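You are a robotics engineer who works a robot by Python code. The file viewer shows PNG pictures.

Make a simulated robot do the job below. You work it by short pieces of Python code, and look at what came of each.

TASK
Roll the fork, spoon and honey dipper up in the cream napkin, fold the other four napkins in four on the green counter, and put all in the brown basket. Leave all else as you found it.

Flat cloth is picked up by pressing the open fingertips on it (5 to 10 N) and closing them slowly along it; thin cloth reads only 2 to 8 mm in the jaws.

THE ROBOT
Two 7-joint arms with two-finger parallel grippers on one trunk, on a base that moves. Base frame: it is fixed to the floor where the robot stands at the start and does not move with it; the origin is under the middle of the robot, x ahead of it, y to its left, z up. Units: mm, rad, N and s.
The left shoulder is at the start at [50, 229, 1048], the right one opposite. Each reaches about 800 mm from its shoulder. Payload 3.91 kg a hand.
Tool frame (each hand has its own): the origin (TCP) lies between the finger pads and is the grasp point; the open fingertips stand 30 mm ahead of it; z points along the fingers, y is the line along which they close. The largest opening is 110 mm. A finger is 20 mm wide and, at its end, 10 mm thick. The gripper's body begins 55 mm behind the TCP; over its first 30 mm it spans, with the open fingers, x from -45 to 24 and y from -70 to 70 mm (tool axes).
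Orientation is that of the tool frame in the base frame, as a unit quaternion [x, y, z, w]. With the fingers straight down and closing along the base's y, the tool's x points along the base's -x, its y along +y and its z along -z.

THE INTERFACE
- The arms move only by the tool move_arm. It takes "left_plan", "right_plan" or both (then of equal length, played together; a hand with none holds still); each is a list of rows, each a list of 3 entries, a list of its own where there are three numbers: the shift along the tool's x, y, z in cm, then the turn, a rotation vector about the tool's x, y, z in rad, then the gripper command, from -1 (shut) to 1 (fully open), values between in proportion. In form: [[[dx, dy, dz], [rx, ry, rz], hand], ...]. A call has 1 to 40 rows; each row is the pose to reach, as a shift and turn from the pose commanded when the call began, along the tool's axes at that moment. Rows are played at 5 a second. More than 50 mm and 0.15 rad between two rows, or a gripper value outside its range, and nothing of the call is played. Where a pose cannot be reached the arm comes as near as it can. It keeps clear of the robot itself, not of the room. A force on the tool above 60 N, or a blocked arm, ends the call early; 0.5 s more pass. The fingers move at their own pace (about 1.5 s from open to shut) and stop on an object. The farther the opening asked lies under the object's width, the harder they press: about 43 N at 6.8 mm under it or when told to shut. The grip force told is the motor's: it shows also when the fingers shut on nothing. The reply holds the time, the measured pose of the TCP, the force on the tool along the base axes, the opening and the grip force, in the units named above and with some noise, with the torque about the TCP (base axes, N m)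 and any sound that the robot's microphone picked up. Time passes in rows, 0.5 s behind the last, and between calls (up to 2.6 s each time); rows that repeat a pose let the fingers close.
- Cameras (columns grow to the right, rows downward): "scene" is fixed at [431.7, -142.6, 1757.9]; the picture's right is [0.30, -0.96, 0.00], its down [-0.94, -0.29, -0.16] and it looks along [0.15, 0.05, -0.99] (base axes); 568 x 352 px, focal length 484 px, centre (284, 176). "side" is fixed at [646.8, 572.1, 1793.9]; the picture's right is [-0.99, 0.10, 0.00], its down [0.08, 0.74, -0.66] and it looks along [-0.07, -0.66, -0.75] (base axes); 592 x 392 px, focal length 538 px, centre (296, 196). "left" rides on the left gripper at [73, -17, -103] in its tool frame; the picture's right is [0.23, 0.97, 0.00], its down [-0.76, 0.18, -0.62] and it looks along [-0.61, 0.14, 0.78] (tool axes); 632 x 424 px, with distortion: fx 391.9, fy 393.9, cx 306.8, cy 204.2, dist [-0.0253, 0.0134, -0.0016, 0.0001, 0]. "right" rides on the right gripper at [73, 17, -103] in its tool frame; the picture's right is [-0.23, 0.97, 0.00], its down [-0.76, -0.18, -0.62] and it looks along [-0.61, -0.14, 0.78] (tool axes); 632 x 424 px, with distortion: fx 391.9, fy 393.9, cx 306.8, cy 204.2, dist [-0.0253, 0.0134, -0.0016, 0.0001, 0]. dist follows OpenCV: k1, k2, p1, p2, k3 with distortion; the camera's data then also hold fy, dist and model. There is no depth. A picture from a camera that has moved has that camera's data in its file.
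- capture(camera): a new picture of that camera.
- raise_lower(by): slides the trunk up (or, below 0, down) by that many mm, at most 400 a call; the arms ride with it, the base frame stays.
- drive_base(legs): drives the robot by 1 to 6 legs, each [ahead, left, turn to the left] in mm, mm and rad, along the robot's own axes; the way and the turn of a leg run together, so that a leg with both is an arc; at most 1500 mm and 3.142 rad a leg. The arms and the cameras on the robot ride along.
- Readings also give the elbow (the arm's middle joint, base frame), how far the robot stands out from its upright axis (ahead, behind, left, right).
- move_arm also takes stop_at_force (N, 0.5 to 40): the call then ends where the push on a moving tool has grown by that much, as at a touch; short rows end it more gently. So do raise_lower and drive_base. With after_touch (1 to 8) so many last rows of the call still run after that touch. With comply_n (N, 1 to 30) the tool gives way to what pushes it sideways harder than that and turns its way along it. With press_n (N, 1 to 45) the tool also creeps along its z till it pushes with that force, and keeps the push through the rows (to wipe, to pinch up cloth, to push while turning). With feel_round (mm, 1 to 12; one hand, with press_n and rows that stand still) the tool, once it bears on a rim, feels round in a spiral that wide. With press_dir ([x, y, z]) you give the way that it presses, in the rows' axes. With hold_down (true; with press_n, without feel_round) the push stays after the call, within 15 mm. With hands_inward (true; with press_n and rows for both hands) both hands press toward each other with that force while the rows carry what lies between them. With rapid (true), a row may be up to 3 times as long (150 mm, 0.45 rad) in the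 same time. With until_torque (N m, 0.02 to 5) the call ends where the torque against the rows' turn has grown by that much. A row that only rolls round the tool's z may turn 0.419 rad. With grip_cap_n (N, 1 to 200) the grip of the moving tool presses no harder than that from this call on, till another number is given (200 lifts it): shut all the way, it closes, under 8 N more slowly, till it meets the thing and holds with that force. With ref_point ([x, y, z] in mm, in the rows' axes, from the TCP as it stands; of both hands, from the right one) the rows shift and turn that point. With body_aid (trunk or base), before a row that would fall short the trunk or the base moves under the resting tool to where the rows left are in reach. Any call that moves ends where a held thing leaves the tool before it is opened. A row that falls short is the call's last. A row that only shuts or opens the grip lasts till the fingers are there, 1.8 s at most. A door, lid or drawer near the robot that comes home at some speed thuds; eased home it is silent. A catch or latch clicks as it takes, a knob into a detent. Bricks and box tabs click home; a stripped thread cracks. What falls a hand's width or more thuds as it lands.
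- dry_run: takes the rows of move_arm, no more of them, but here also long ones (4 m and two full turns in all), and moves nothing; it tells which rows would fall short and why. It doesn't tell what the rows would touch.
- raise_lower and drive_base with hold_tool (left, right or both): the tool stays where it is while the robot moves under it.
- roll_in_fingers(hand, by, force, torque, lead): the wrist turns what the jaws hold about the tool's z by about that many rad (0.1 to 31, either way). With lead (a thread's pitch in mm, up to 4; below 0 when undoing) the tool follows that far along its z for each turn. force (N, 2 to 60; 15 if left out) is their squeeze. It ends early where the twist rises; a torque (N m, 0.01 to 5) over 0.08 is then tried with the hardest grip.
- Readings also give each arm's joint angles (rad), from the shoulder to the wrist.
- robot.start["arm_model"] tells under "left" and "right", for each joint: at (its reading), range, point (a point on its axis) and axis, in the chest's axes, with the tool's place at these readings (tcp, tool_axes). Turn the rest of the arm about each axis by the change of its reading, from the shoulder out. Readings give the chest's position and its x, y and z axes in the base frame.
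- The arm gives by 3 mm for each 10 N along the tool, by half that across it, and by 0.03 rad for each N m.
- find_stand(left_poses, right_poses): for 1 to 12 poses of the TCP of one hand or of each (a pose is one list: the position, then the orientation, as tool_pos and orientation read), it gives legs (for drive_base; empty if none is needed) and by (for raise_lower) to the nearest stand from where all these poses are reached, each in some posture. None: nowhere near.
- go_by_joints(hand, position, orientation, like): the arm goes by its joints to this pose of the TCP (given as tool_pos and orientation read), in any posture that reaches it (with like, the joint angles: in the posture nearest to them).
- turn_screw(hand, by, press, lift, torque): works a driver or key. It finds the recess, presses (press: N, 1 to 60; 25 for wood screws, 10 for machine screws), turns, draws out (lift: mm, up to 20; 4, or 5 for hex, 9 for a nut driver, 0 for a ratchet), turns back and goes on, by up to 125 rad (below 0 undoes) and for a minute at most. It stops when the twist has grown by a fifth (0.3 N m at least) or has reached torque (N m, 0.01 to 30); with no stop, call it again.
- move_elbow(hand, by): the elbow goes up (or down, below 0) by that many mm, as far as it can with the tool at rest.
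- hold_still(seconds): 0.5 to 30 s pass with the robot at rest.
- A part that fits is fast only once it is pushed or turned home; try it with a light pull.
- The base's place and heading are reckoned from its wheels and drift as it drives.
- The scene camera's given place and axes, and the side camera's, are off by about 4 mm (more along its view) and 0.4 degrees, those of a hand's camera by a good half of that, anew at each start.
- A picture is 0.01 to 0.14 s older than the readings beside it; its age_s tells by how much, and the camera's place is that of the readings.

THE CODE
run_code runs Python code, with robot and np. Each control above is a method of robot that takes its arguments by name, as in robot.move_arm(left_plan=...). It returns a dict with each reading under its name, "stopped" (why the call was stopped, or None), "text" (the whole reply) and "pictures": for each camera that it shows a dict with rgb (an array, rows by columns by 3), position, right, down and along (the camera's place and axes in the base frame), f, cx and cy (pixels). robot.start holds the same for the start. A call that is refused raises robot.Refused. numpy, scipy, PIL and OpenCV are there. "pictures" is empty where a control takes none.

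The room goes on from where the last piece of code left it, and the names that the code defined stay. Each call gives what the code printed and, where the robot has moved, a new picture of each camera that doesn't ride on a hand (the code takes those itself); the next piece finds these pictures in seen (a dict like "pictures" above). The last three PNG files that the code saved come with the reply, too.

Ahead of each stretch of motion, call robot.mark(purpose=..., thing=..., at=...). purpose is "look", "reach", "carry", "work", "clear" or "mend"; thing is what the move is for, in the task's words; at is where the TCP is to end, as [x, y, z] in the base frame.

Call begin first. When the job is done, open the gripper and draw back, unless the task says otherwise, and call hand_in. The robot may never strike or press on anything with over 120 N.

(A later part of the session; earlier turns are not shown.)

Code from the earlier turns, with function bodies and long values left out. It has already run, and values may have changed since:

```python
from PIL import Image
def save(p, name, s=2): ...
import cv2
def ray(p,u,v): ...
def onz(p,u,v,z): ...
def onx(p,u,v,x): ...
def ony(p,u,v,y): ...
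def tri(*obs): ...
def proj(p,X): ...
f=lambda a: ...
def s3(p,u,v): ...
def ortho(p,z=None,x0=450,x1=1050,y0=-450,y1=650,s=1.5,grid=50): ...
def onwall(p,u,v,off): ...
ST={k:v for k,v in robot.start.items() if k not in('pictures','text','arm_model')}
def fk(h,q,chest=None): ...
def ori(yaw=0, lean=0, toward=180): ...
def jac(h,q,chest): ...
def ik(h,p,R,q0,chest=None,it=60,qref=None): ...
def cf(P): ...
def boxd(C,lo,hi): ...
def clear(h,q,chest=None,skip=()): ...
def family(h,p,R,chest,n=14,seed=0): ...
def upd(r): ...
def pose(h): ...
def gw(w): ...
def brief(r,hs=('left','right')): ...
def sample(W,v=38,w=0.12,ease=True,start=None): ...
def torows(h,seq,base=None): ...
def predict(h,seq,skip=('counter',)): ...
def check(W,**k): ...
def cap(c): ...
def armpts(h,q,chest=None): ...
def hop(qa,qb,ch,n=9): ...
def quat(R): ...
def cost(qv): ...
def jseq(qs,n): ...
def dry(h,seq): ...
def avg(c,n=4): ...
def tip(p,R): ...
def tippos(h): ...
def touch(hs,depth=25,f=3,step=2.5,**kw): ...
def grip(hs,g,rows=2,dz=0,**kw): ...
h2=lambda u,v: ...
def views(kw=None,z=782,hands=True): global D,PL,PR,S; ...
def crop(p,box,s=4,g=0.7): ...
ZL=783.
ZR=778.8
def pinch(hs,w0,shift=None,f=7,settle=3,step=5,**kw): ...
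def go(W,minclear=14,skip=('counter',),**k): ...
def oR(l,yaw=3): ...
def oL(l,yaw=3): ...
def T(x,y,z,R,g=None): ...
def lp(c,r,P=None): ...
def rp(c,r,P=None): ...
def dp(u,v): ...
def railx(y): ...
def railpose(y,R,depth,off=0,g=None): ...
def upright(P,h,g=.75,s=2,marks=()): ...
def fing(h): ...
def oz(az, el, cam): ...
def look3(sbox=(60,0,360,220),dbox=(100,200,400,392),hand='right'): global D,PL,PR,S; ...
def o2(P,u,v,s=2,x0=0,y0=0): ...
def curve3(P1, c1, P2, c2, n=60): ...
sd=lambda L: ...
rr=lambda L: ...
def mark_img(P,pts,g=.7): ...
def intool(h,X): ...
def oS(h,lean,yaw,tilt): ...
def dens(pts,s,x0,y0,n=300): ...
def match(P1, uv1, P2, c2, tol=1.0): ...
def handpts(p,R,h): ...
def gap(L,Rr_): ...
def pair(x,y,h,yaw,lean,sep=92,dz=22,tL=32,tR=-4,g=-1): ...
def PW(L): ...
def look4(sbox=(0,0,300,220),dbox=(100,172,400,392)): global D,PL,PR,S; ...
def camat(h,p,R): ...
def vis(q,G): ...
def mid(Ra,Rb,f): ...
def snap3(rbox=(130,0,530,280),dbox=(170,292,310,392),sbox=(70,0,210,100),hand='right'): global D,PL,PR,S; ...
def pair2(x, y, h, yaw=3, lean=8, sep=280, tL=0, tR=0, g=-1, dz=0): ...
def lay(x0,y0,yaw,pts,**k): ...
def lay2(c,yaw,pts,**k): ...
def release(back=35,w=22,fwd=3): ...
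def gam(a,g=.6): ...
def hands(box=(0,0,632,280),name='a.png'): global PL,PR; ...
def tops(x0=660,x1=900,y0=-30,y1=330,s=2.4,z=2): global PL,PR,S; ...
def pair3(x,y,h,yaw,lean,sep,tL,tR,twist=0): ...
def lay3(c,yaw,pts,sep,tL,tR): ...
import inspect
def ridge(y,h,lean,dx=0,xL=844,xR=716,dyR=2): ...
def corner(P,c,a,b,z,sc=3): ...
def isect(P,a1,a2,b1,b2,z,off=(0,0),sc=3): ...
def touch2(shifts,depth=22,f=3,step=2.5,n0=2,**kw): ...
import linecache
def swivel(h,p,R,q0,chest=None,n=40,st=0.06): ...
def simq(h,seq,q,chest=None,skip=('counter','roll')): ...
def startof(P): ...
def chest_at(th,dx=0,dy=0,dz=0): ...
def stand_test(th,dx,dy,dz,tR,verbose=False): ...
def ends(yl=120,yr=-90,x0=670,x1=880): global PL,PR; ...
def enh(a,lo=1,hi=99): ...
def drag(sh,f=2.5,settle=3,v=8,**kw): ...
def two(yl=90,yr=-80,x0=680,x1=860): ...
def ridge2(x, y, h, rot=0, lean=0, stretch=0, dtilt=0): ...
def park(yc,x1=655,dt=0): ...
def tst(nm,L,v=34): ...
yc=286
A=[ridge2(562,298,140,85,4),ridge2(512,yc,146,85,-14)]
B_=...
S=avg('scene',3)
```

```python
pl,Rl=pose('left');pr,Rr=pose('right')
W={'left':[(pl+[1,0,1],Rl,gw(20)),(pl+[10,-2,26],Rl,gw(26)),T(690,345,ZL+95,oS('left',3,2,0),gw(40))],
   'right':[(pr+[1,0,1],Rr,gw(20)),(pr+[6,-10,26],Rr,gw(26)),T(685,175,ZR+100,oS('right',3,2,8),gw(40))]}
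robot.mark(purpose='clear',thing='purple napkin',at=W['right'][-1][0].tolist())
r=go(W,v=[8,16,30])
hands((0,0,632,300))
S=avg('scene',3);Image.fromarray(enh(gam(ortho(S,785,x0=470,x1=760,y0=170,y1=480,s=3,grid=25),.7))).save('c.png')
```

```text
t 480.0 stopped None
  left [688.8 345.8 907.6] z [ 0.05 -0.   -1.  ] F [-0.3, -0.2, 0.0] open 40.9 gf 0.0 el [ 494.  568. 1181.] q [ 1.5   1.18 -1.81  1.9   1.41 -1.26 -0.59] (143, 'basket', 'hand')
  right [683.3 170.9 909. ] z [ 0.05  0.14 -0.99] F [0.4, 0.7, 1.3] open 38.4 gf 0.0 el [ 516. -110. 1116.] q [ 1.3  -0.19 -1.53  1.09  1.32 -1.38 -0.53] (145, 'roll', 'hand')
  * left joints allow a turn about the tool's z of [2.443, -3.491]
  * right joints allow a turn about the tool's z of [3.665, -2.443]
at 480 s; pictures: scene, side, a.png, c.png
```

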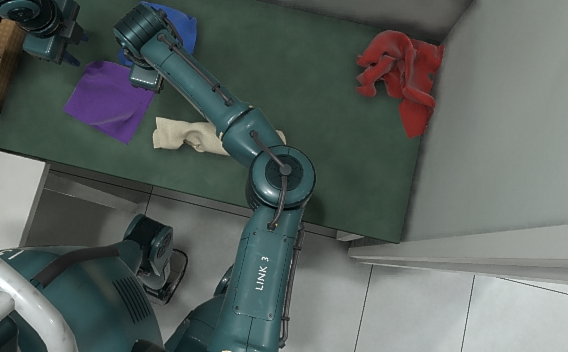

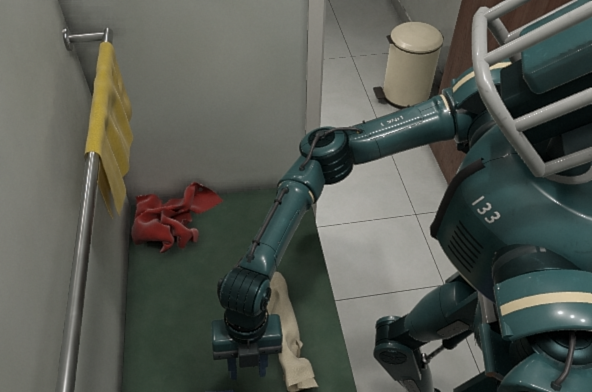

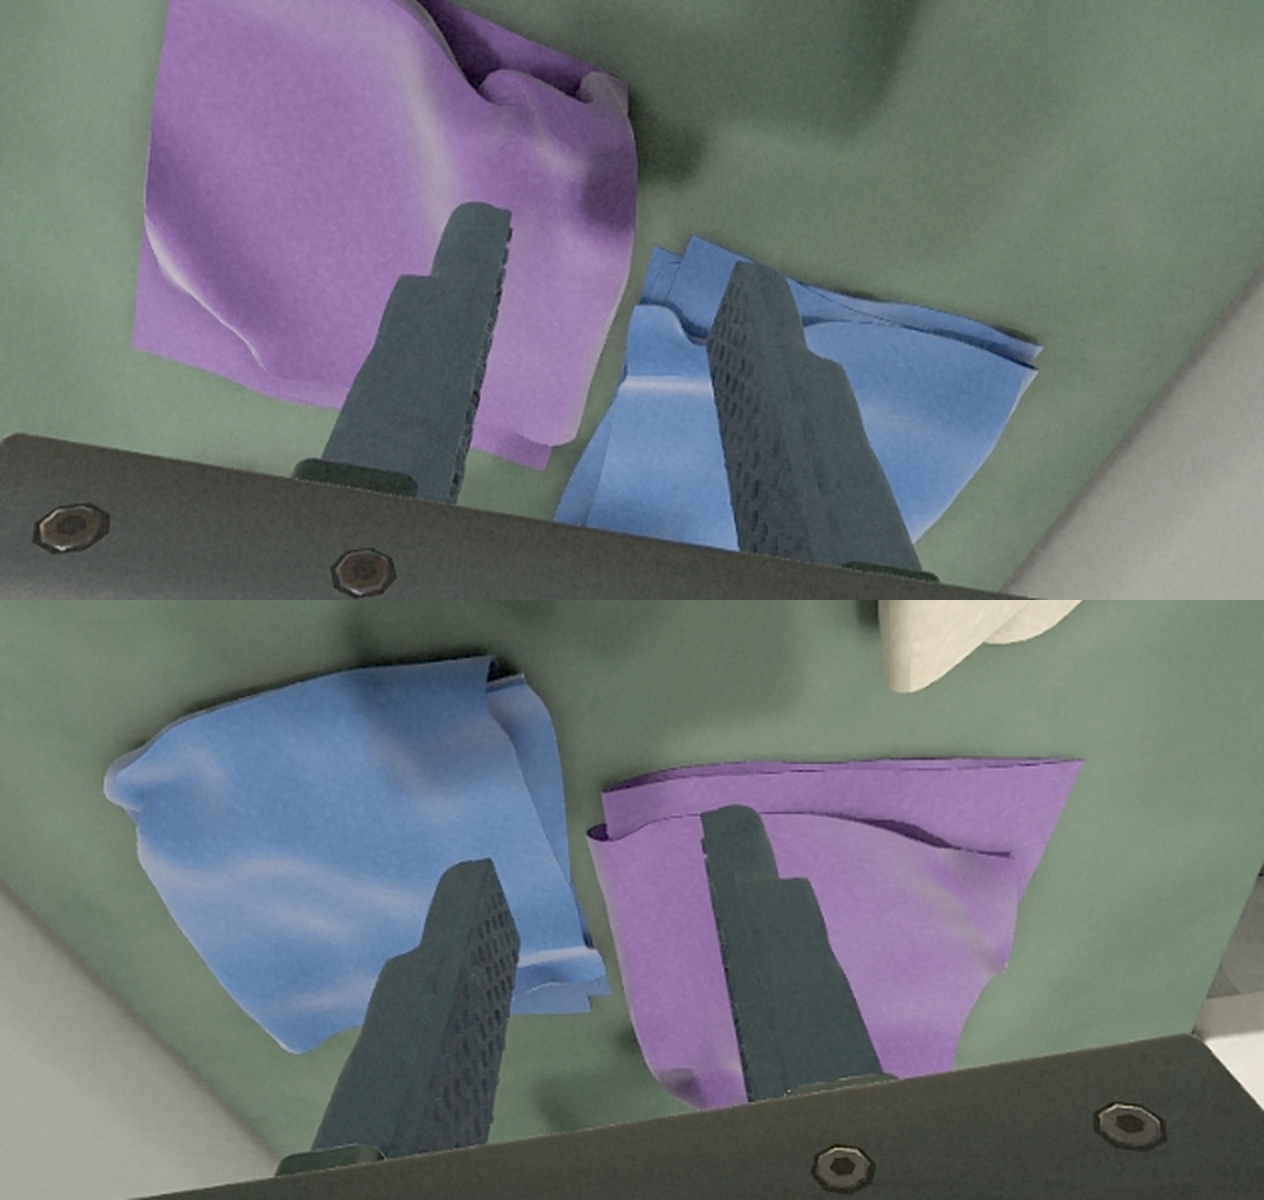

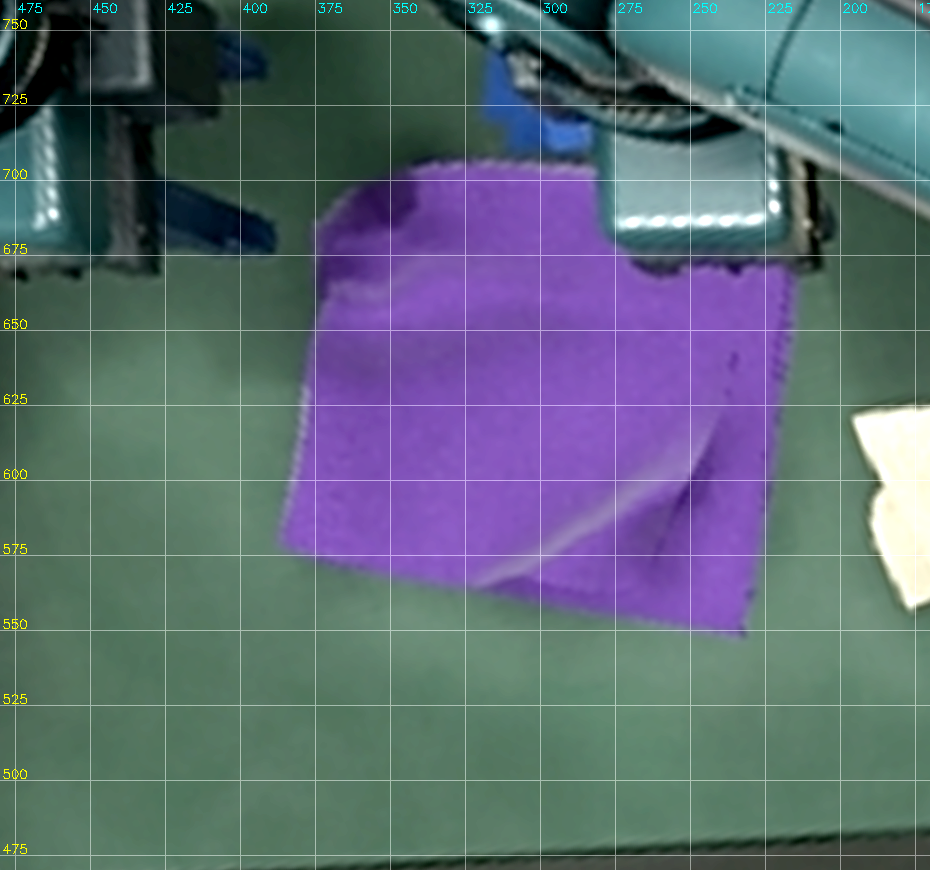

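```python
D=avg('side',8);S=avg('scene',8)
Image.fromarray(enh(crop(D,(50,10,170,230),6,.7),0.5,99.8)).save('a.png')
Image.fromarray(np.concatenate([enh(crop(S,(345,15,465,150),7,.7)),enh(crop(D,(120,150,240,285),7,.7))],1)).save('b.png')
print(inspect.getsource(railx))
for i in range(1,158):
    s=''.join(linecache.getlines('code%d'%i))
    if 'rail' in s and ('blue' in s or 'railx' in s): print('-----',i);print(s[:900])
```

```text
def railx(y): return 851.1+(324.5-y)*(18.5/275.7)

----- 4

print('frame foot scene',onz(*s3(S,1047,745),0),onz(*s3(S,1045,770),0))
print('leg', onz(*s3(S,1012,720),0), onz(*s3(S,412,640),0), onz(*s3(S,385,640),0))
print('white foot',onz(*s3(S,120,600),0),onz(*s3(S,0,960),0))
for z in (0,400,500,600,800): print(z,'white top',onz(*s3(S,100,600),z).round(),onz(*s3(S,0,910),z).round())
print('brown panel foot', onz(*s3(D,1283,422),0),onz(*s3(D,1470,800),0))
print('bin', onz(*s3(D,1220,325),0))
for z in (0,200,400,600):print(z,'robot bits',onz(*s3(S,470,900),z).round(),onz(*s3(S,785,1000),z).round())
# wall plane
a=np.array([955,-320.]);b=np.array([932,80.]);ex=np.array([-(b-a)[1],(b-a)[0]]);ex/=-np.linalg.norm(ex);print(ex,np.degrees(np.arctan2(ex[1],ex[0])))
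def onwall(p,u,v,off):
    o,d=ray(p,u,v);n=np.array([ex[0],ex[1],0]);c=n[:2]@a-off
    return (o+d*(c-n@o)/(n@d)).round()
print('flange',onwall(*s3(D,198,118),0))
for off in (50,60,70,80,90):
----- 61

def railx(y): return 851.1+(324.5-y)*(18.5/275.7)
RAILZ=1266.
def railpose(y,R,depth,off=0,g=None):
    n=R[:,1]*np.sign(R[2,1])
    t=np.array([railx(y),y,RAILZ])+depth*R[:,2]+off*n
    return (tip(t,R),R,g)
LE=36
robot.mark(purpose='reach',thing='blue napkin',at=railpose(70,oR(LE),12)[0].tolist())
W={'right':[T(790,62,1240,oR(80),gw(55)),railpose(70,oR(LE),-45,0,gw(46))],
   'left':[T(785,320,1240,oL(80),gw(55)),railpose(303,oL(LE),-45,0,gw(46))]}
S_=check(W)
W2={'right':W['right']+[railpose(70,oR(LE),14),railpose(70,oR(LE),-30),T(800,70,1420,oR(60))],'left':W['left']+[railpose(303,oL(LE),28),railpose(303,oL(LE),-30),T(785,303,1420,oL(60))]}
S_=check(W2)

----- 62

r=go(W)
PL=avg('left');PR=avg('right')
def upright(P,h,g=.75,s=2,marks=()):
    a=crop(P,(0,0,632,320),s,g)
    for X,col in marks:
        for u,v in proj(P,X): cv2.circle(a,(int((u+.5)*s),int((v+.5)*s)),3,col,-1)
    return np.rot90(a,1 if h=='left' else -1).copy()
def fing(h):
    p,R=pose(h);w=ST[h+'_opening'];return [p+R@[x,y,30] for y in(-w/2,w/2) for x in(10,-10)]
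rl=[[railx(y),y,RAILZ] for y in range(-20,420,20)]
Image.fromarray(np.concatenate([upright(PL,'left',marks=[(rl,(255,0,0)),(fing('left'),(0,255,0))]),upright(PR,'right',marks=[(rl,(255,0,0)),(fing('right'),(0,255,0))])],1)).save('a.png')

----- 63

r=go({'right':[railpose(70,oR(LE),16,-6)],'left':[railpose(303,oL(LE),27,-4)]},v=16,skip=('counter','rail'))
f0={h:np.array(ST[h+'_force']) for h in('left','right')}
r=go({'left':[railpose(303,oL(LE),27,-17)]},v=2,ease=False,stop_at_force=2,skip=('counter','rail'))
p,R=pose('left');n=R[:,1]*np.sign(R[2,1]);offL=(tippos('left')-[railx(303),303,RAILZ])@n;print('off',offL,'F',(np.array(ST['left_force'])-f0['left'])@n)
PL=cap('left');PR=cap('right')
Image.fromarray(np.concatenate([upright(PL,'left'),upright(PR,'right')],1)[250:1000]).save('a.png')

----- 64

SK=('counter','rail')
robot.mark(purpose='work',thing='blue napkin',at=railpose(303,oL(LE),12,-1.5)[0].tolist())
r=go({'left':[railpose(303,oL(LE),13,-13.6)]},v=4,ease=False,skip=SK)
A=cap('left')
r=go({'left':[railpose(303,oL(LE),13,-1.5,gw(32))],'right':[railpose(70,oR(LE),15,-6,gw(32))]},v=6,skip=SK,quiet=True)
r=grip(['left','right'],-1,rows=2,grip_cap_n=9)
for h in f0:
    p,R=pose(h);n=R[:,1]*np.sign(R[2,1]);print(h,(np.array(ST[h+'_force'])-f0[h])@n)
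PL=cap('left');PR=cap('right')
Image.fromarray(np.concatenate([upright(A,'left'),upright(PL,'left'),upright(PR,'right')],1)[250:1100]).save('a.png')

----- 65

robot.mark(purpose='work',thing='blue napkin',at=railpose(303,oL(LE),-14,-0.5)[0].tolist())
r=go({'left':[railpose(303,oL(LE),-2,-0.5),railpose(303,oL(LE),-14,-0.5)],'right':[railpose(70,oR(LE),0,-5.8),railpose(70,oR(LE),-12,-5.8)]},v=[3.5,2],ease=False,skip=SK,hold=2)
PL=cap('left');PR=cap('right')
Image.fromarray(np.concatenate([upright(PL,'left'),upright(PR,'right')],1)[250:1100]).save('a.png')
at 480 s; pictures: a.png, b.png
```

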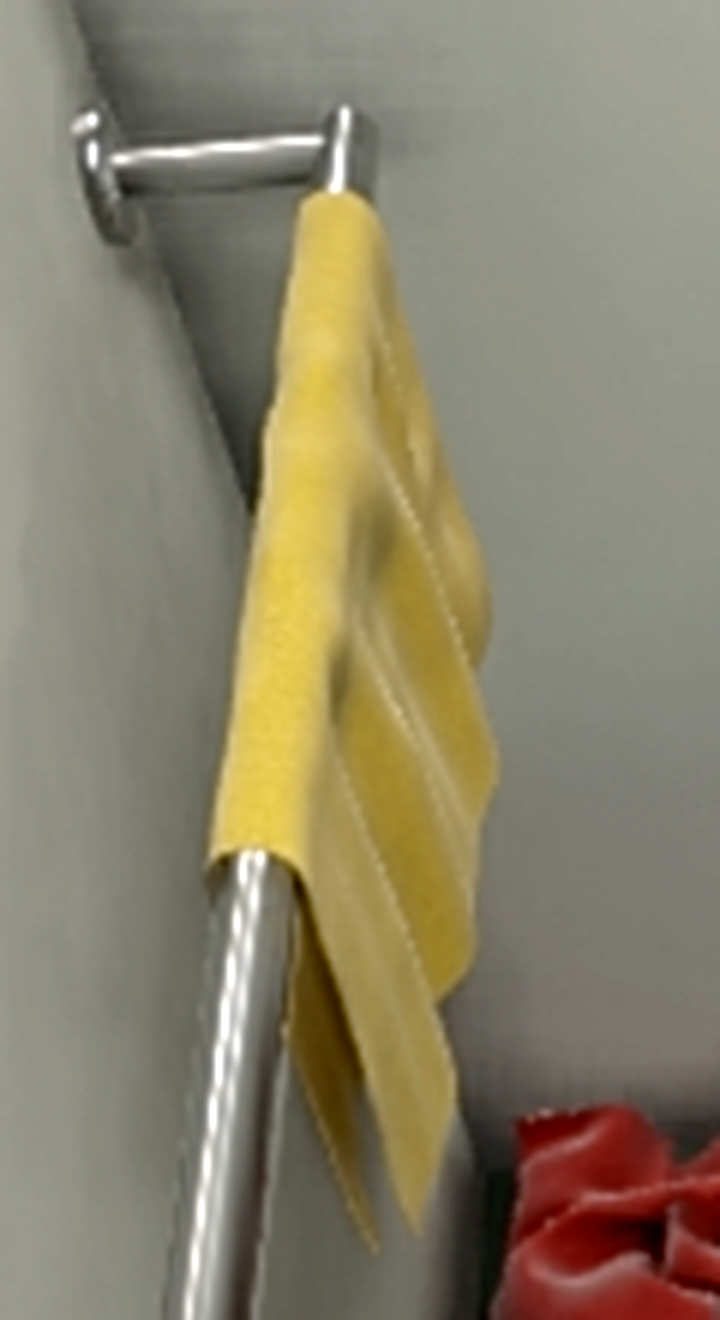

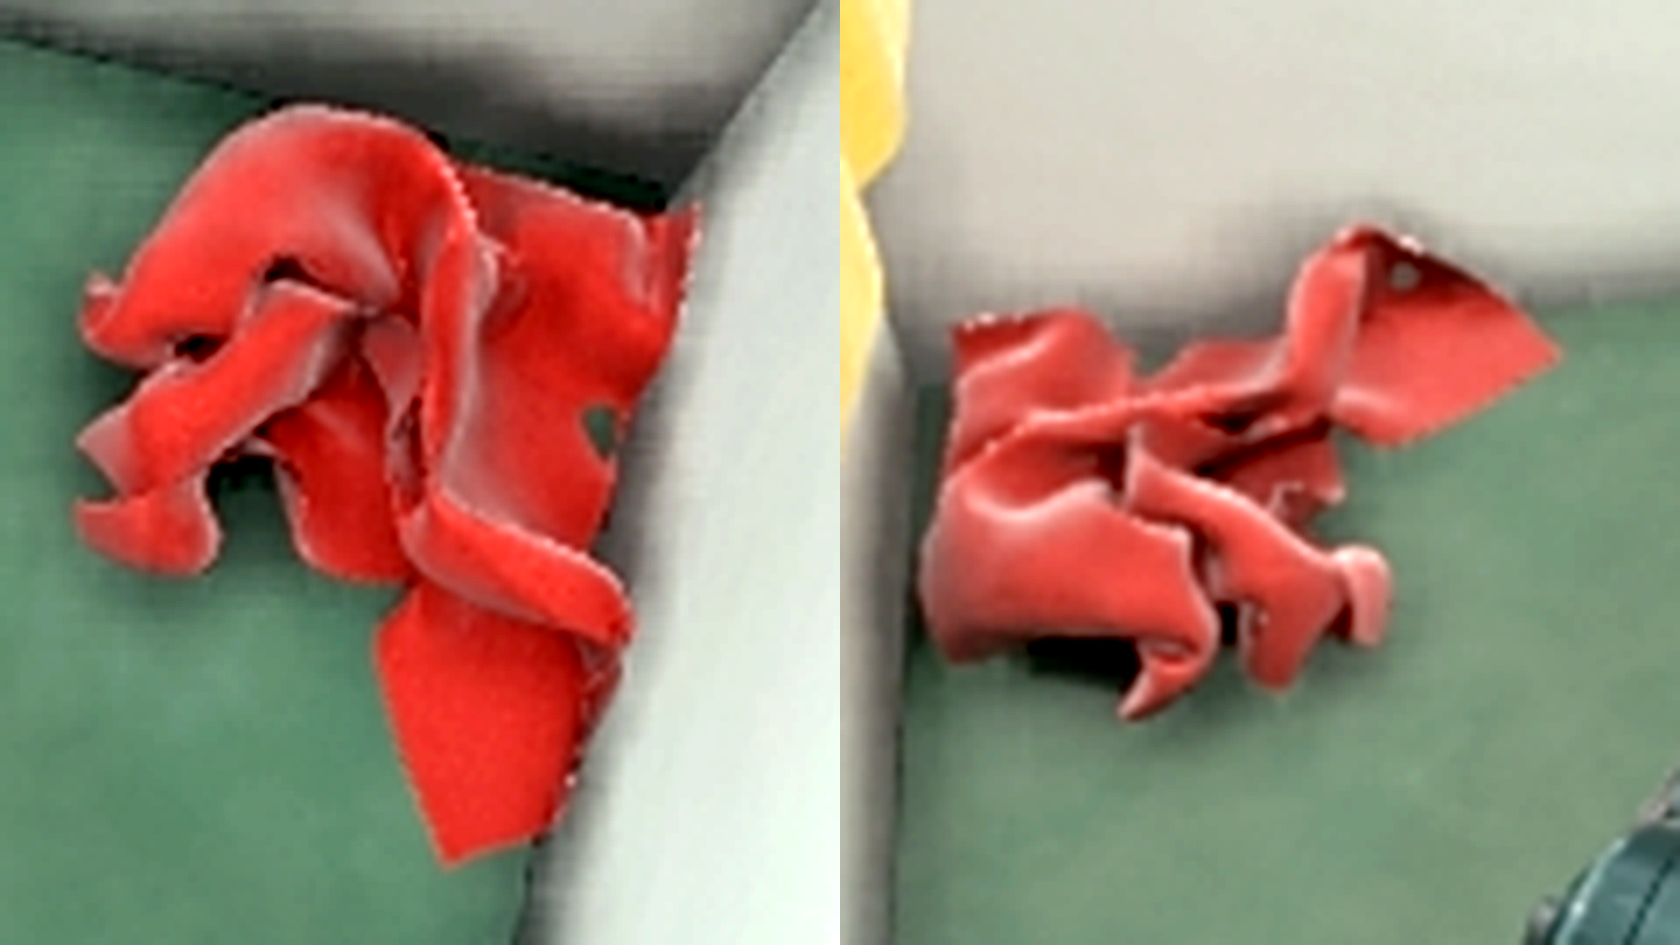

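```python
FL=np.diag([-1.,-1,1])
def dpix(u,v): return (D,50+(u+.5)/6-.5,10+(v+.5)/6-.5)
for nm,(u,v) in [('top left',(255,850)),('top right',(335,192))]:
    print(nm,onz(*dpix(u,v),1276).round())
for nm,(u,v) in [('front left',(420,1240)),('back left',(375,1252)),('wave1',(456,1085)),('wave2',(476,950)),('wave3',(497,770)),('wave4',(490,620))]:
    print(nm,[ony(*dpix(u,v),y).round().tolist() for y in ((0,15,30) if 'left' in nm else (-250,-200,-150,-100,-50))])
def oF(lean,yaw,tilt):
    # right hand, camera inboard; tilt>0 = wrist outboard
    return oS('right',lean,yaw,tilt)@FL
for ln in (125,140,155):
  for nm,h,P,qs in [('L','left',T(860,0,1150,oS('left',ln,3,25)),[[1.2,0.6,-1,1.5,0,0.8,-1],[1.2,0.6,-1,1.5,0,-0.8,1],[1.0,0.3,-.5,1.5,1.5,1,0],[1.0,0.3,-.5,1.5,-1.5,1,0]]),
                  ('Rf','right',T(878,-245,1150,oF(ln,3,0)),[[1.0,0.2,-.5,1.5,0,0.8,-1.5],[1.0,0.2,-.5,1.5,0,0.8,1.5],[1.0,0.2,-.5,1.5,1.5,1,0],[1.0,0.2,-.5,1.5,-1.5,1,0]])]:
    for q0 in qs:
        q,e=ik(h,P[0],P[1],q0)
        if e<1: print(ln,nm,q.round(2),fk(h,q)[2][3].round(),clear(h,q))
```

```text
top left [ 872.    4. 1276.]
top right [ 889. -271. 1276.]
front left [[870.0, 0.0, 1129.0], [864.0, 15.0, 1146.0], [859.0, 30.0, 1164.0]]
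back left [[883.0, 0.0, 1125.0], [877.0, 15.0, 1143.0], [870.0, 30.0, 1160.0]]
wave1 [[935.0, -250.0, 923.0], [917.0, -200.0, 976.0], [900.0, -150.0, 1029.0], [882.0, -100.0, 1082.0], [865.0, -50.0, 1135.0]]
wave2 [[912.0, -250.0, 990.0], [896.0, -200.0, 1039.0], [880.0, -150.0, 1088.0], [864.0, -100.0, 1137.0], [848.0, -50.0, 1186.0]]
wave3 [[886.0, -250.0, 1072.0], [872.0, -200.0, 1116.0], [857.0, -150.0, 1160.0], [843.0, -100.0, 1204.0], [828.0, -50.0, 1248.0]]
wave4 [[875.0, -250.0, 1135.0], [861.0, -200.0, 1175.0], [847.0, -150.0, 1215.0], [833.0, -100.0, 1255.0], [819.0, -50.0, 1295.0]]
125 L [ 0.46 -0.24 -0.23  1.47 -0.13  0.14 -1.85] [440. 213. 936.] (91, 'back', 'hand')
125 L [ 1.21  0.39 -1.57  1.47 -1.08 -1.08  0.3 ] [ 596.  364. 1092.] (91, 'back', 'hand')
125 L [ 0.5  -0.13 -0.35  1.47  0.71  0.18 -2.57] [456. 241. 935.] (91, 'back', 'hand')
125 L [ 0.57  0.01 -0.53  1.47 -1.89 -0.32  0.2 ] [482. 278. 942.] (91, 'back', 'hand')
125 Rf [ 0.69  0.28 -0.33  1.19  0.31  0.39  1.71] [ 402. -245.  975.] (20, 'part', 'hand')
125 Rf [ 0.88  0.53 -0.88  1.19  1.2   0.62  1.23] [ 403. -312. 1029.] (17, 'frame', 'fore')
125 Rf [ 0.69  0.27 -0.33  1.19 -2.84 -0.39 -1.42] [ 402. -245.  975.] (20, 'part', 'hand')
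140 L [ 0.56 -0.13 -0.31  1.23  0.01  0.53 -1.98] [473. 239. 946.] (66, 'back', 'hand')
140 L [ 1.16  0.32 -1.57  1.23 -1.46 -1.14  0.48] [ 592.  343. 1075.] (66, 'back', 'hand')
140 L [ 0.65  0.04 -0.59  1.23  0.59  0.59 -2.34] [503. 282. 957.] (66, 'back', 'hand')
140 L [ 0.53 -0.34 -0.01  1.23 -0.61  0.6  -1.59] [447. 187. 953.] (66, 'back', 'hand')
140 Rf [ 0.82  0.18 -0.36  0.81  0.27  0.88  1.73] [ 438. -223.  999.] (20, 'part', 'hand')
140 Rf [ 0.98  0.37 -0.99  0.81  1.01  1.03  1.49] [ 442. -273. 1039.] (20, 'part', 'hand')
140 Rf [ 0.82  0.19 -0.38  0.81 -2.84 -0.88 -1.42] [ 438. -225. 1000.] (20, 'part', 'hand')
155 L [ 0.73 -0.08 -0.4   0.9   0.04  0.94 -2.03] [514. 245. 977.] (41, 'back', 'hand')
155 L [ 1.14  0.2  -1.56  0.9  -1.76 -1.29  0.67] [ 589.  307. 1068.] (41, 'back', 'hand')
155 L [ 0.81  0.04 -0.71  0.9   0.46  0.98 -2.21] [536. 275. 991.] (41, 'back', 'hand')
155 L [ 0.7  -0.36  0.19  0.9  -0.72  1.04 -1.71] [484. 178. 984.] (41, 'back', 'hand')
at 480 s; pictures: none, as the robot has not moved
```

```python
def trace(W,v=38,w=0.12,every=4,skip=('counter',)):
    S_=sample(W,v=v,w=w)
    for h in S_:
        q=np.array(ST[h+'_joint angles']);worst=(1e9,)
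        for i,(p,R,g) in enumerate(S_[h]):
            q,e=ik(h,p,R,q);c=clear(h,q,skip=skip)
            if c[0]<worst[0]: worst=c+(i,)
            if i%every==every-1 or i==len(S_[h])-1: print('   ',h,i,round(e),q.round(2),fk(h,q)[2][3].round(),c)
        print('  worst',worst)
    n=len(next(iter(S_.values())));idx=np.unique(np.linspace(0,n-1,min(n,40)).round().astype(int))
    print(robot.dry_run(**{h+'_plan':torows(h,[S_[h][i] for i in idx]) for h in S_})['text'][:400])
    if len(S_)==2: print('gap',min(gap(a,b) for a,b in zip(S_['left'],S_['right'])))
RLy=oS('left',150,3,18);RRy=oS('right',150,3,-15)
W={'left':[T(750,260,950,oS('left',45,3,10),gw(30)),T(815,110,1020,oS('left',100,3,16),gw(26)),T(848,12,1085,RLy,gw(26))],
   'right':[T(760,30,945,oS('right',48,3,-5),gw(30)),T(830,-140,1015,oS('right',100,3,-12),gw(26)),T(862,-250,1085,RRy,gw(26))]}
trace(W)
```

```text
left 3 0 [ 1.52  1.22 -1.79  2.12  1.03 -1.12 -0.33] [ 483.  576. 1184.] (167, 'back', 'hand')
    left 7 0 [ 1.43  1.14 -1.78  2.24  0.42 -1.1   0.05] [ 502.  561. 1170.] (152, 'roll', 'hand')
    left 11 0 [ 1.29  0.88 -1.81  2.13 -0.22 -1.29  0.27] [ 550.  503. 1132.] (130, 'roll', 'hand')
    left 15 0 [ 1.22  0.61 -1.86  1.82 -0.72 -1.41  0.37] [ 581.  429. 1098.] (115, 'roll', 'hand')
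    left 19 0 [ 1.2   0.34 -1.92  1.35 -1.1  -1.51  0.5 ] [ 594.  352. 1080.] (72, 'roll', 'fore')
    left 23 0 [ 1.18  0.09 -1.97  0.8  -1.31 -1.6   0.69] [ 586.  274. 1068.] (59, 'roll', 'fore')
  worst (57, 'roll', 'fore', 21)
    right 3 0 [ 1.41  0.05 -1.65  1.49  0.99 -1.3  -0.27] [ 517. -185. 1143.] (115, 'frame', 'upper')
    right 7 0 [ 1.46  0.26 -1.79  1.74  0.48 -1.29 -0.01] [ 500. -247. 1156.] (54, 'frame', 'upper')
    right 11 0 [ 1.4   0.45 -1.89  1.78 -0.11 -1.25  0.27] [ 469. -299. 1139.] (4, 'frame', 'upper')
    right 15 0 [ 1.3   0.52 -1.92  1.56 -0.67 -1.28  0.63] [ 450. -315. 1113.] (-2, 'frame', 'upper')
    right 19 0 [ 1.21  0.4  -1.9   1.09 -1.05 -1.45  1.1 ] [ 461. -284. 1085.] (21, 'frame', 'upper')
    right 23 1696 [-1.13 -0.38 -2.55  0.05 -2.84 -1.99  2.98] [ -18.   47. 1089.] (176, 'white', 'fore')
  worst (-3, 'frame', 'upper', 13)
every row is in reach
gap 97.9
at 480 s; pictures: scene, side
```

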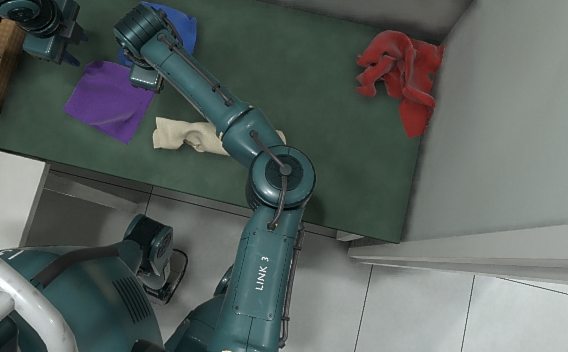

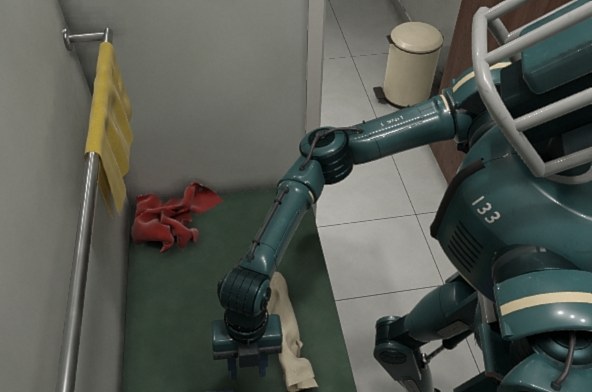

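```python
RLy=oS('left',142,3,18);RRy=oS('right',140,3,-15)
W={'left':[T(750,300,950,oS('left',42,3,10),gw(30)),T(815,215,1020,oS('left',92,3,14),gw(26)),T(838,110,1070,oS('left',125,3,17),gw(26)),T(846,10,1098,RLy,gw(26))],
   'right':[T(785,110,945,oS('right',48,3,-10),gw(30)),T(850,10,1020,oS('right',98,3,-18),gw(26)),T(862,-125,1075,oS('right',126,3,-18),gw(26)),T(864,-252,1100,RRy,gw(26))]}
trace(W)
RLg=oS('left',150,3,18);RRg=oS('right',146,3,-15)
W2={'left':W['left']+[T(868,-8,1150,RLg),T(835,20,1150,oS('left',135,3,18)),T(800,110,1150,oS('left',100,3,18)),T(760,200,1130,oS('left',55,3,18)),T(700,190,1110,oS('left',10,3,18))],
    'right':W['right']+[T(884,-258,1150,RRg),T(850,-235,1150,oS('right',135,3,-18)),T(815,-150,1150,oS('right',100,3,-22)),T(775,-65,1130,oS('right',55,3,-22)),T(715,-78,1110,oS('right',10,3,-15))]}
trace(W2,every=3)
```

```text
left 3 0 [ 1.52  1.27 -1.79  2.09  1.11 -1.11 -0.42] [ 471.  584. 1185.] (161, 'basket', 'hand')
    left 7 0 [ 1.47  1.29 -1.78  2.22  0.61 -0.98 -0.13] [ 465.  588. 1180.] (171, 'back', 'hand')
    left 11 0 [ 1.32  1.17 -1.78  2.21 -0.1  -1.07  0.21] [ 492.  567. 1156.] (146, 'roll', 'hand')
    left 15 0 [ 1.19  0.94 -1.78  2.02 -0.68 -1.24  0.39] [ 532.  520. 1118.] (131, 'roll', 'hand')
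    left 19 0 [ 1.16  0.62 -1.8   1.64 -1.1  -1.39  0.46] [ 574.  435. 1086.] (101, 'roll', 'fore')
    left 23 0 [ 1.17  0.25 -1.81  1.14 -1.31 -1.46  0.53] [ 592.  322. 1072.] (81, 'roll', 'fore')
    left 24 0 [ 1.17  0.21 -1.82  1.07 -1.32 -1.46  0.55] [ 591.  309. 1071.] (80, 'back', 'hand')
  worst (80, 'back', 'hand', 24)
    right 3 0 [ 1.41 -0.14 -1.66  1.26  1.03 -1.32 -0.29] [ 522. -126. 1145.] (146, 'roll', 'hand')
    right 7 0 [ 1.49 -0.11 -1.82  1.38  0.64 -1.34 -0.01] [ 525. -136. 1164.] (131, 'roll', 'hand')
    right 11 0 [ 1.48 -0.06 -1.98  1.4   0.18 -1.41  0.33] [ 524. -152. 1160.] (130, 'roll', 'hand')
    right 15 0 [ 1.44 -0.02 -2.12  1.3  -0.21 -1.54  0.64] [ 520. -166. 1145.] (127, 'roll', 'hand')
    right 19 0 [ 1.44  0.13 -2.23  1.17 -0.52 -1.63  0.97] [ 510. -212. 1141.] (88, 'part', 'upper')
    right 23 0 [ 1.39  0.25 -2.3   0.88 -0.71 -1.63  1.36] [ 494. -249. 1126.] (39, 'part', 'hand')
    right 24 0 [ 1.37  0.26 -2.3   0.82 -0.72 -1.62  1.41] [ 492. -250. 1122.] (24, 'part', 'hand')
  worst (24, 'part', 'hand', 24)
every row is in reach
gap 81.4
    left 2 0 [ 1.52  1.25 -1.79  2.05  1.2  -1.15 -0.47] [ 476.  581. 1185.] (157, 'basket', 'hand')
    left 5 0 [ 1.51  1.3  -1.78  2.17  0.87 -1.03 -0.28] [ 465.  588. 1184.] (167, 'back', 'hand')
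    left 8 0 [ 1.43  1.27 -1.78  2.24  0.4  -0.99 -0.01] [ 470.  584. 1175.] (164, 'roll', 'hand')
    left 11 0 [ 1.31  1.16 -1.78  2.21 -0.14 -1.08  0.23] [ 494.  565. 1154.] (145, 'roll', 'hand')
    left 14 0 [ 1.21  0.99 -1.78  2.06 -0.59 -1.21  0.37] [ 525.  530. 1124.] (134, 'roll', 'hand')
    left 17 0 [ 1.16  0.76 -1.79  1.82 -0.94 -1.33  0.43] [ 558.  474. 1097.] (120, 'roll', 'fore')
    left 20 0 [ 1.16  0.48 -1.8   1.46 -1.19 -1.42  0.48] [ 585.  394. 1078.] (89, 'roll', 'fore')
    left 23 0 [ 1.19  0.17 -1.82  1.01 -1.34 -1.46  0.57] [ 592.  299. 1075.] (72, 'back', 'hand')
    left 26 0 [ 1.25  0.31 -1.75  1.34 -1.21 -1.38  0.39] [ 601.  340. 1097.] (92, 'back', 'hand')
    left 29 0 [ 1.26  0.56 -1.65  1.84 -0.85 -1.33  0.15] [ 590.  415. 1109.] (150, 'back', 'hand')
    left 32 0 [ 1.31  0.77 -1.54  2.15 -0.38 -1.32  0.02] [ 570.  473. 1134.] (146, 'rail', 'hand')
    left 35 0 [ 1.41  0.97 -1.43  2.31  0.18 -1.28 -0.07] [ 540.  523. 1166.] (129, 'rail', 'hand')
    left 38 0 [ 1.53  1.08 -1.34  2.29  0.76 -1.27 -0.2 ] [ 519.  548. 1193.] (113, 'rail', 'hand')
    left 41 0 [ 1.61  1.04 -1.28  2.16  1.22 -1.38 -0.29] [ 527.  539. 1208.] (106, 'rail', 'hand')
    left 44 0 [ 1.64  0.97 -1.25  2.    1.57 -1.51 -0.33] [ 541.  523. 1214.] (103, 'rail', 'hand')
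    left 46 0 [ 1.64  0.94 -1.25  1.93  1.68 -1.55 -0.33] [ 548.  516. 1214.] (99, 'rail', 'hand')
  worst (47, 'back', 'hand', 24)
    right 2 0 [ 1.38 -0.15 -1.62  1.22  1.11 -1.33 -0.36] [ 521. -122. 1138.] (146, 'roll', 'hand')
    right 5 0 [ 1.46 -0.12 -1.74  1.33  0.83 -1.32 -0.14] [ 524. -132. 1157.] (138, 'roll', 'hand')
    right 8 0 [ 1.49 -0.09 -1.87  1.4   0.5  -1.35  0.1 ] [ 525. -142. 1165.] (129, 'roll', 'hand')
    right 11 0 [ 1.48 -0.06 -1.99  1.4   0.15 -1.41  0.35] [ 524. -152. 1159.] (130, 'roll', 'hand')
    right 14 0 [ 1.45 -0.04 -2.1   1.31 -0.15 -1.52  0.59] [ 521. -161. 1147.] (126, 'roll', 'hand')
    right 17 0 [ 1.45  0.07 -2.19  1.25 -0.4  -1.59  0.83] [ 515. -193. 1144.] (106, 'part', 'upper')
    right 20 0 [ 1.43  0.19 -2.27  1.09 -0.61 -1.64  1.11] [ 503. -231. 1138.] (69, 'part', 'upper')
    right 23 0 [ 1.37  0.24 -2.3   0.78 -0.72 -1.61  1.43] [ 494. -246. 1122.] (22, 'part', 'hand')
    right 26 0 [ 1.54  0.36 -2.28  1.14 -0.67 -1.63  1.23] [ 487. -279. 1174.] (23, 'frame', 'upper')
    right 29 0 [ 1.72  0.46 -2.25  1.62 -0.44 -1.56  0.87] [ 470. -305. 1225.] (-1, 'frame', 'upper')
    right 32 0 [ 1.85  0.44 -2.15  1.84 -0.04 -1.5   0.56] [ 467. -299. 1263.] (6, 'frame', 'upper')
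    right 35 0 [ 1.94  0.37 -2.02  1.88  0.43 -1.46  0.29] [ 471. -275. 1293.] (27, 'frame', 'upper')
    right 38 0 [ 2.    0.3  -1.9   1.79  0.88 -1.44  0.  ] [ 474. -254. 1314.] (48, 'frame', 'upper')
    right 41 0 [ 2.01  0.3  -1.81  1.67  1.26 -1.46 -0.32] [ 470. -255. 1320.] (48, 'frame', 'upper')
    right 44 0 [ 1.99  0.29 -1.76  1.5   1.57 -1.59 -0.61] [ 475. -251. 1315.] (51, 'frame', 'upper')
    right 46 0 [ 1.97  0.28 -1.74  1.43  1.66 -1.66 -0.7 ] [ 477. -249. 1311.] (53, 'frame', 'upper')
  worst (-1, 'frame', 'upper', 29)
every row is in reach
gap 81.3
at 480 s; pictures: scene, side
```

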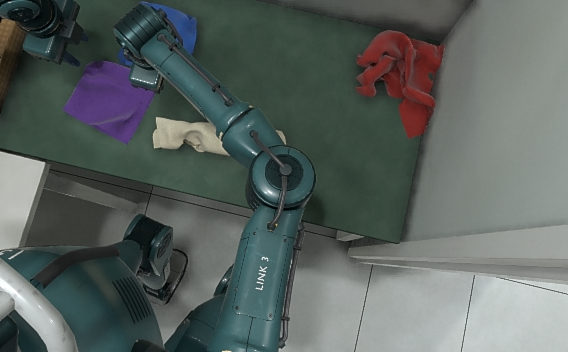

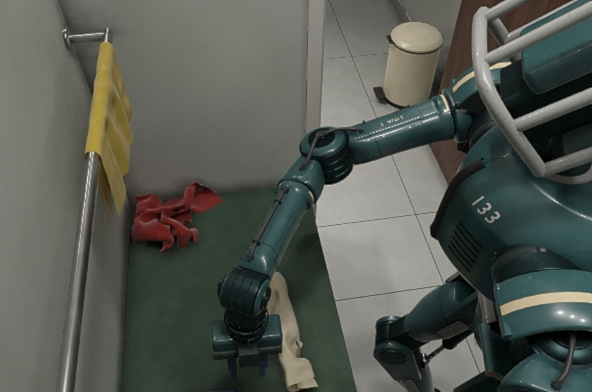

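```python
W['right'][-1]=T(864,-246,1098,RRy,gw(26))
robot.mark(purpose='reach',thing='yellow napkin',at=W['right'][-1][0].tolist())
r=go(W,minclear=20)
PL=avg('left',3);PR=avg('right',3);D=avg('side',4)
Image.fromarray(np.concatenate([np.rot90(crop(PL,(0,0,632,320),2,.75),1),np.rot90(crop(PR,(0,0,632,320),2,.75),-1)],1).copy()).save('a.png')
Image.fromarray(enh(crop(D,(60,70,220,270),6,.7),0.5,99.8)).save('b.png')
```

```text
t 485.3 stopped None
  left [ 828.6   18.  1074.2] z [ 0.6  -0.28  0.75] F [-5.2, 4.3, 0.1] open 25.1 gf 0.0 el [ 591.  306. 1072.] q [ 1.17  0.2  -1.83  1.06 -1.32 -1.47  0.55] (79, 'roll', 'fore')
  right [ 843.6 -240.1 1075.1] z [ 0.63 -0.23  0.74] F [1.7, 2.5, -1.9] open 26.4 gf 0.1 el [ 484. -257. 1106.] q [ 1.3   0.3  -2.11  0.83 -0.9  -1.58  1.34] (31, 'part', 'hand')
  * left joints allow a turn about the tool's z of [3.665, -2.443]
  * right joints allow a turn about the tool's z of [1.745, -4.363]
at 485 s; pictures: scene, side, a.png, b.png
```

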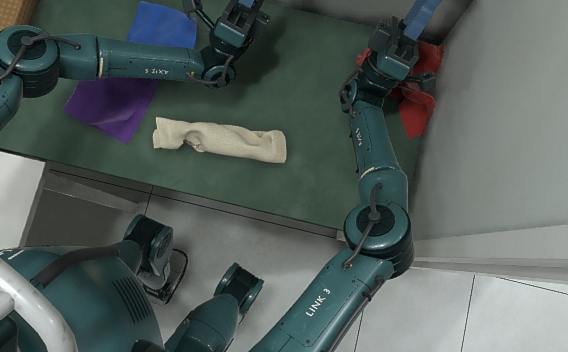

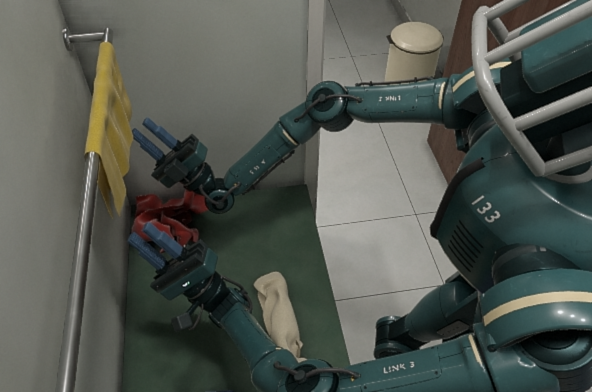

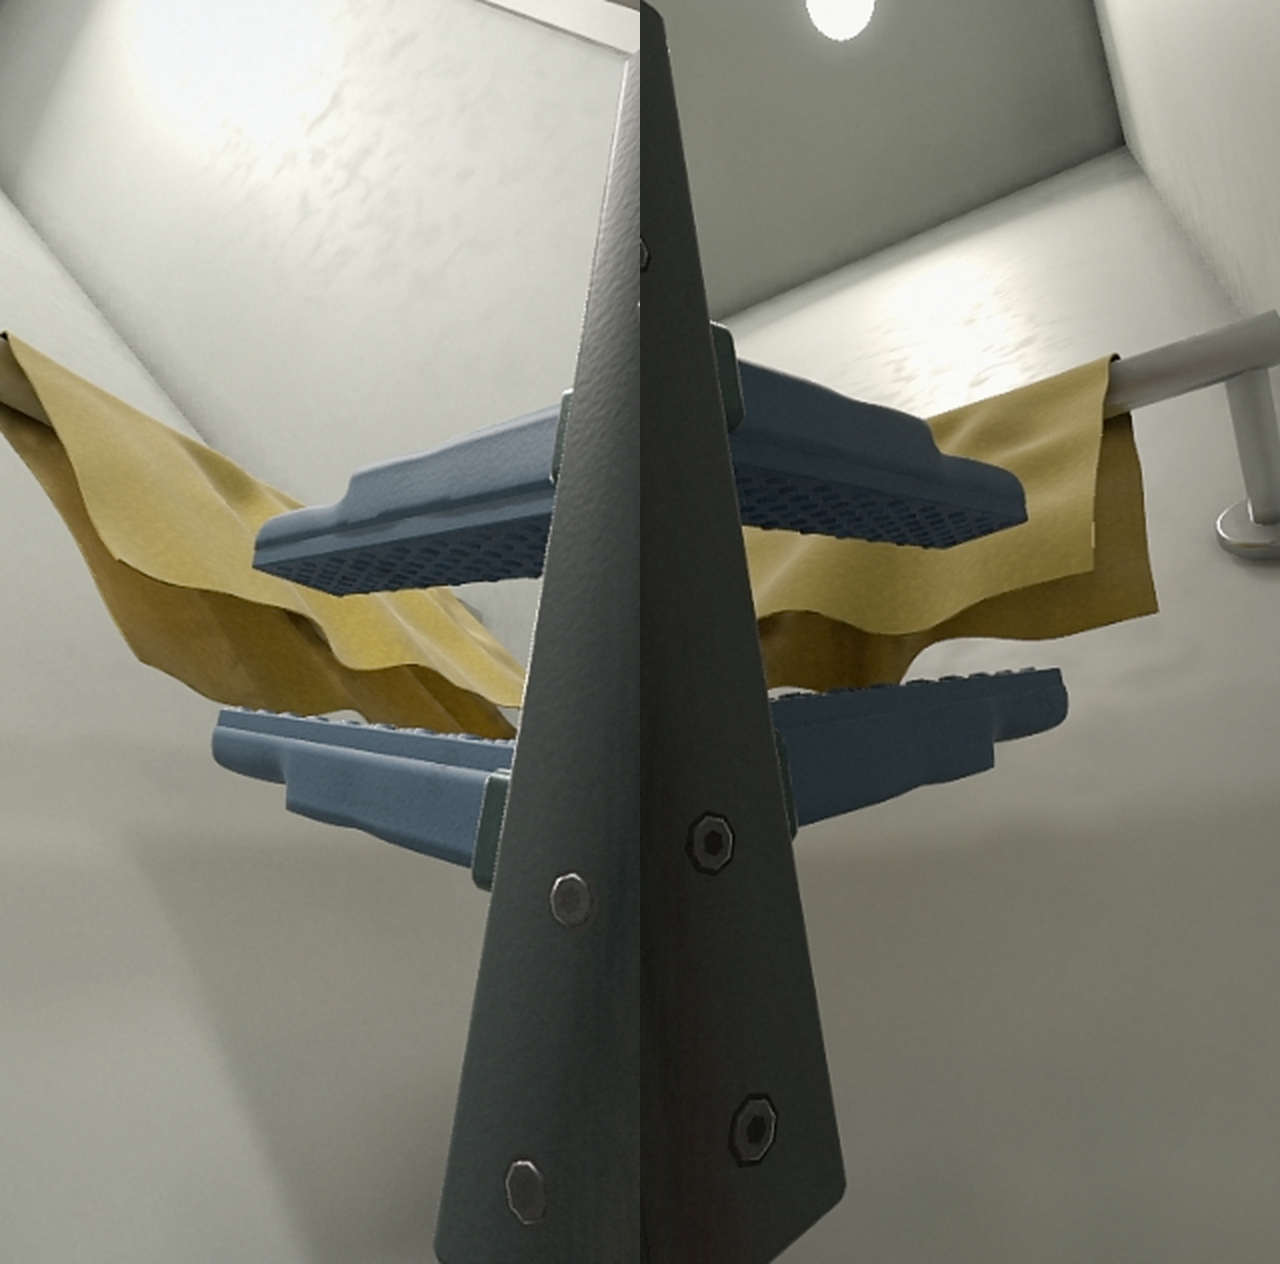

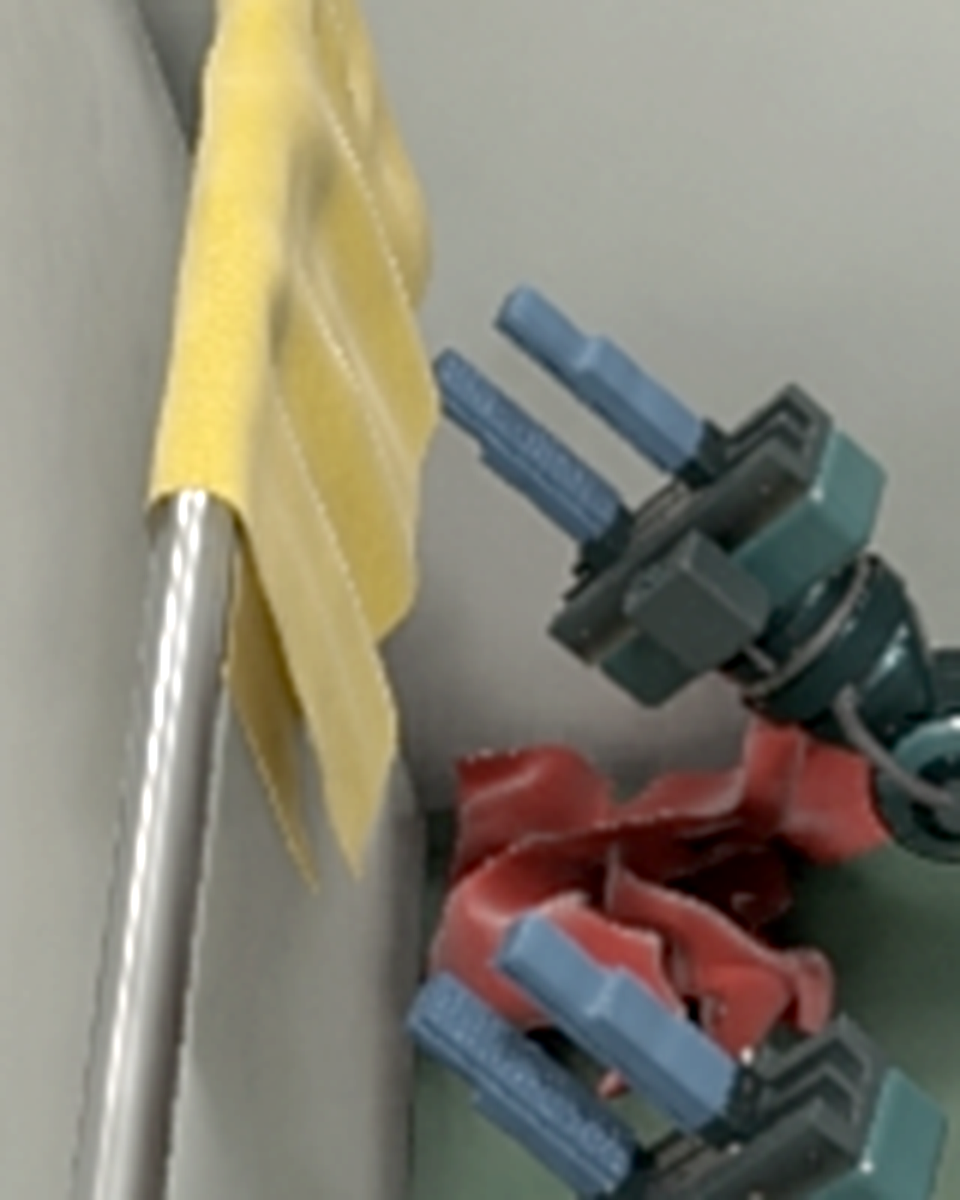

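```python
def dq(u,v): return (D,60+(u+.5)/6-.5,70+(v+.5)/6-.5)
print('L front',tri(lp(119,560),dq(357,884)));print('L back',tri(lp(140,660),dq(316,893)))
print('L top',[onx(*lp(8,333),x).round().tolist() for x in (858,862,866)])
print('R top',[onx(*rp(1112-640,358),x).round().tolist() for x in (875,880,885)])
for nm,o in [('R front',rp(1093-640,571)),('R back',rp(1158-640,611))]:
    print(nm,[onz(*o,z).round().tolist() for z in (1120,1130,1140,1150,1160)])
def fingers(h):
    p,R=pose(h);w=ST[h+'_opening'];return np.array([p+R@[x,y,30] for y in(-w/2,w/2) for x in(10,-10)])
print(fingers('left').round(),fingers('right').round())
print('side sees left tips',tri(lp(254,568),dq(497,962)),tri(lp(220,709),dq(440,975)))
im=np.rot90(crop(PL,(0,0,632,320),2,.75),1).copy()
a=crop(PL,(0,0,632,320),2,.75);b=crop(PR,(0,0,632,320),2,.75)
for img,P,h in((a,PL,'left'),(b,PR,'right')):
    for u,v in proj(P,fingers(h)): cv2.circle(img,(int((u+.5)*2),int((v+.5)*2)),3,(255,0,0),-1)
d=enh(crop(D,(60,70,220,270),6,.7),0.5,99.8)
for h in('left','right'):
    for u,v in proj(D,fingers(h)): cv2.circle(d,(int((u-60+.5)*6),int((v-70+.5)*6)),4,(255,0,0),-1)
for z in range(1120,1170,10):
    u,v=proj(D,onz(*rp(1093-640,571),z))[0];cv2.circle(d,(int((u-60+.5)*6),int((v-70+.5)*6)),3,(0,0,255),-1)
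Image.fromarray(d).save('b.png');Image.fromarray(np.concatenate([np.rot90(a,1),np.rot90(b,-1)],1)[300:900].copy()).save('a.png')
```

```text
L front (array([ 864.7,   15.2, 1145.4]), [0.7, 0.7])
L back (array([ 880.3,    5.5, 1131.3]), [0.1, 0.1])
L top [[858.0, 13.0, 1253.0], [862.0, 7.0, 1268.0], [866.0, 1.0, 1283.0]]
R top [[875.0, -275.0, 1255.0], [880.0, -274.0, 1270.0], [885.0, -273.0, 1285.0]]
R front [[874.0, -264.0, 1120.0], [880.0, -262.0, 1130.0], [886.0, -261.0, 1140.0], [892.0, -259.0, 1150.0], [898.0, -258.0, 1160.0]]
R back [[888.0, -274.0, 1120.0], [895.0, -273.0, 1130.0], [902.0, -272.0, 1140.0], [909.0, -271.0, 1150.0], [916.0, -270.0, 1160.0]]
[[ 858.   20. 1091.]
 [ 855.    1. 1086.]
 [ 838.   19. 1107.]
 [ 835.   -1. 1102.]] [[ 851. -257. 1104.]
 [ 854. -238. 1108.]
 [ 871. -256. 1087.]
 [ 874. -237. 1091.]]
side sees left tips (array([ 837.6,   15.6, 1108.6]), [0.4, 0.4]) (array([ 859.2,   11.1, 1096.4]), [4.3, 4.3])
at 485 s; pictures: b.png, a.png
```

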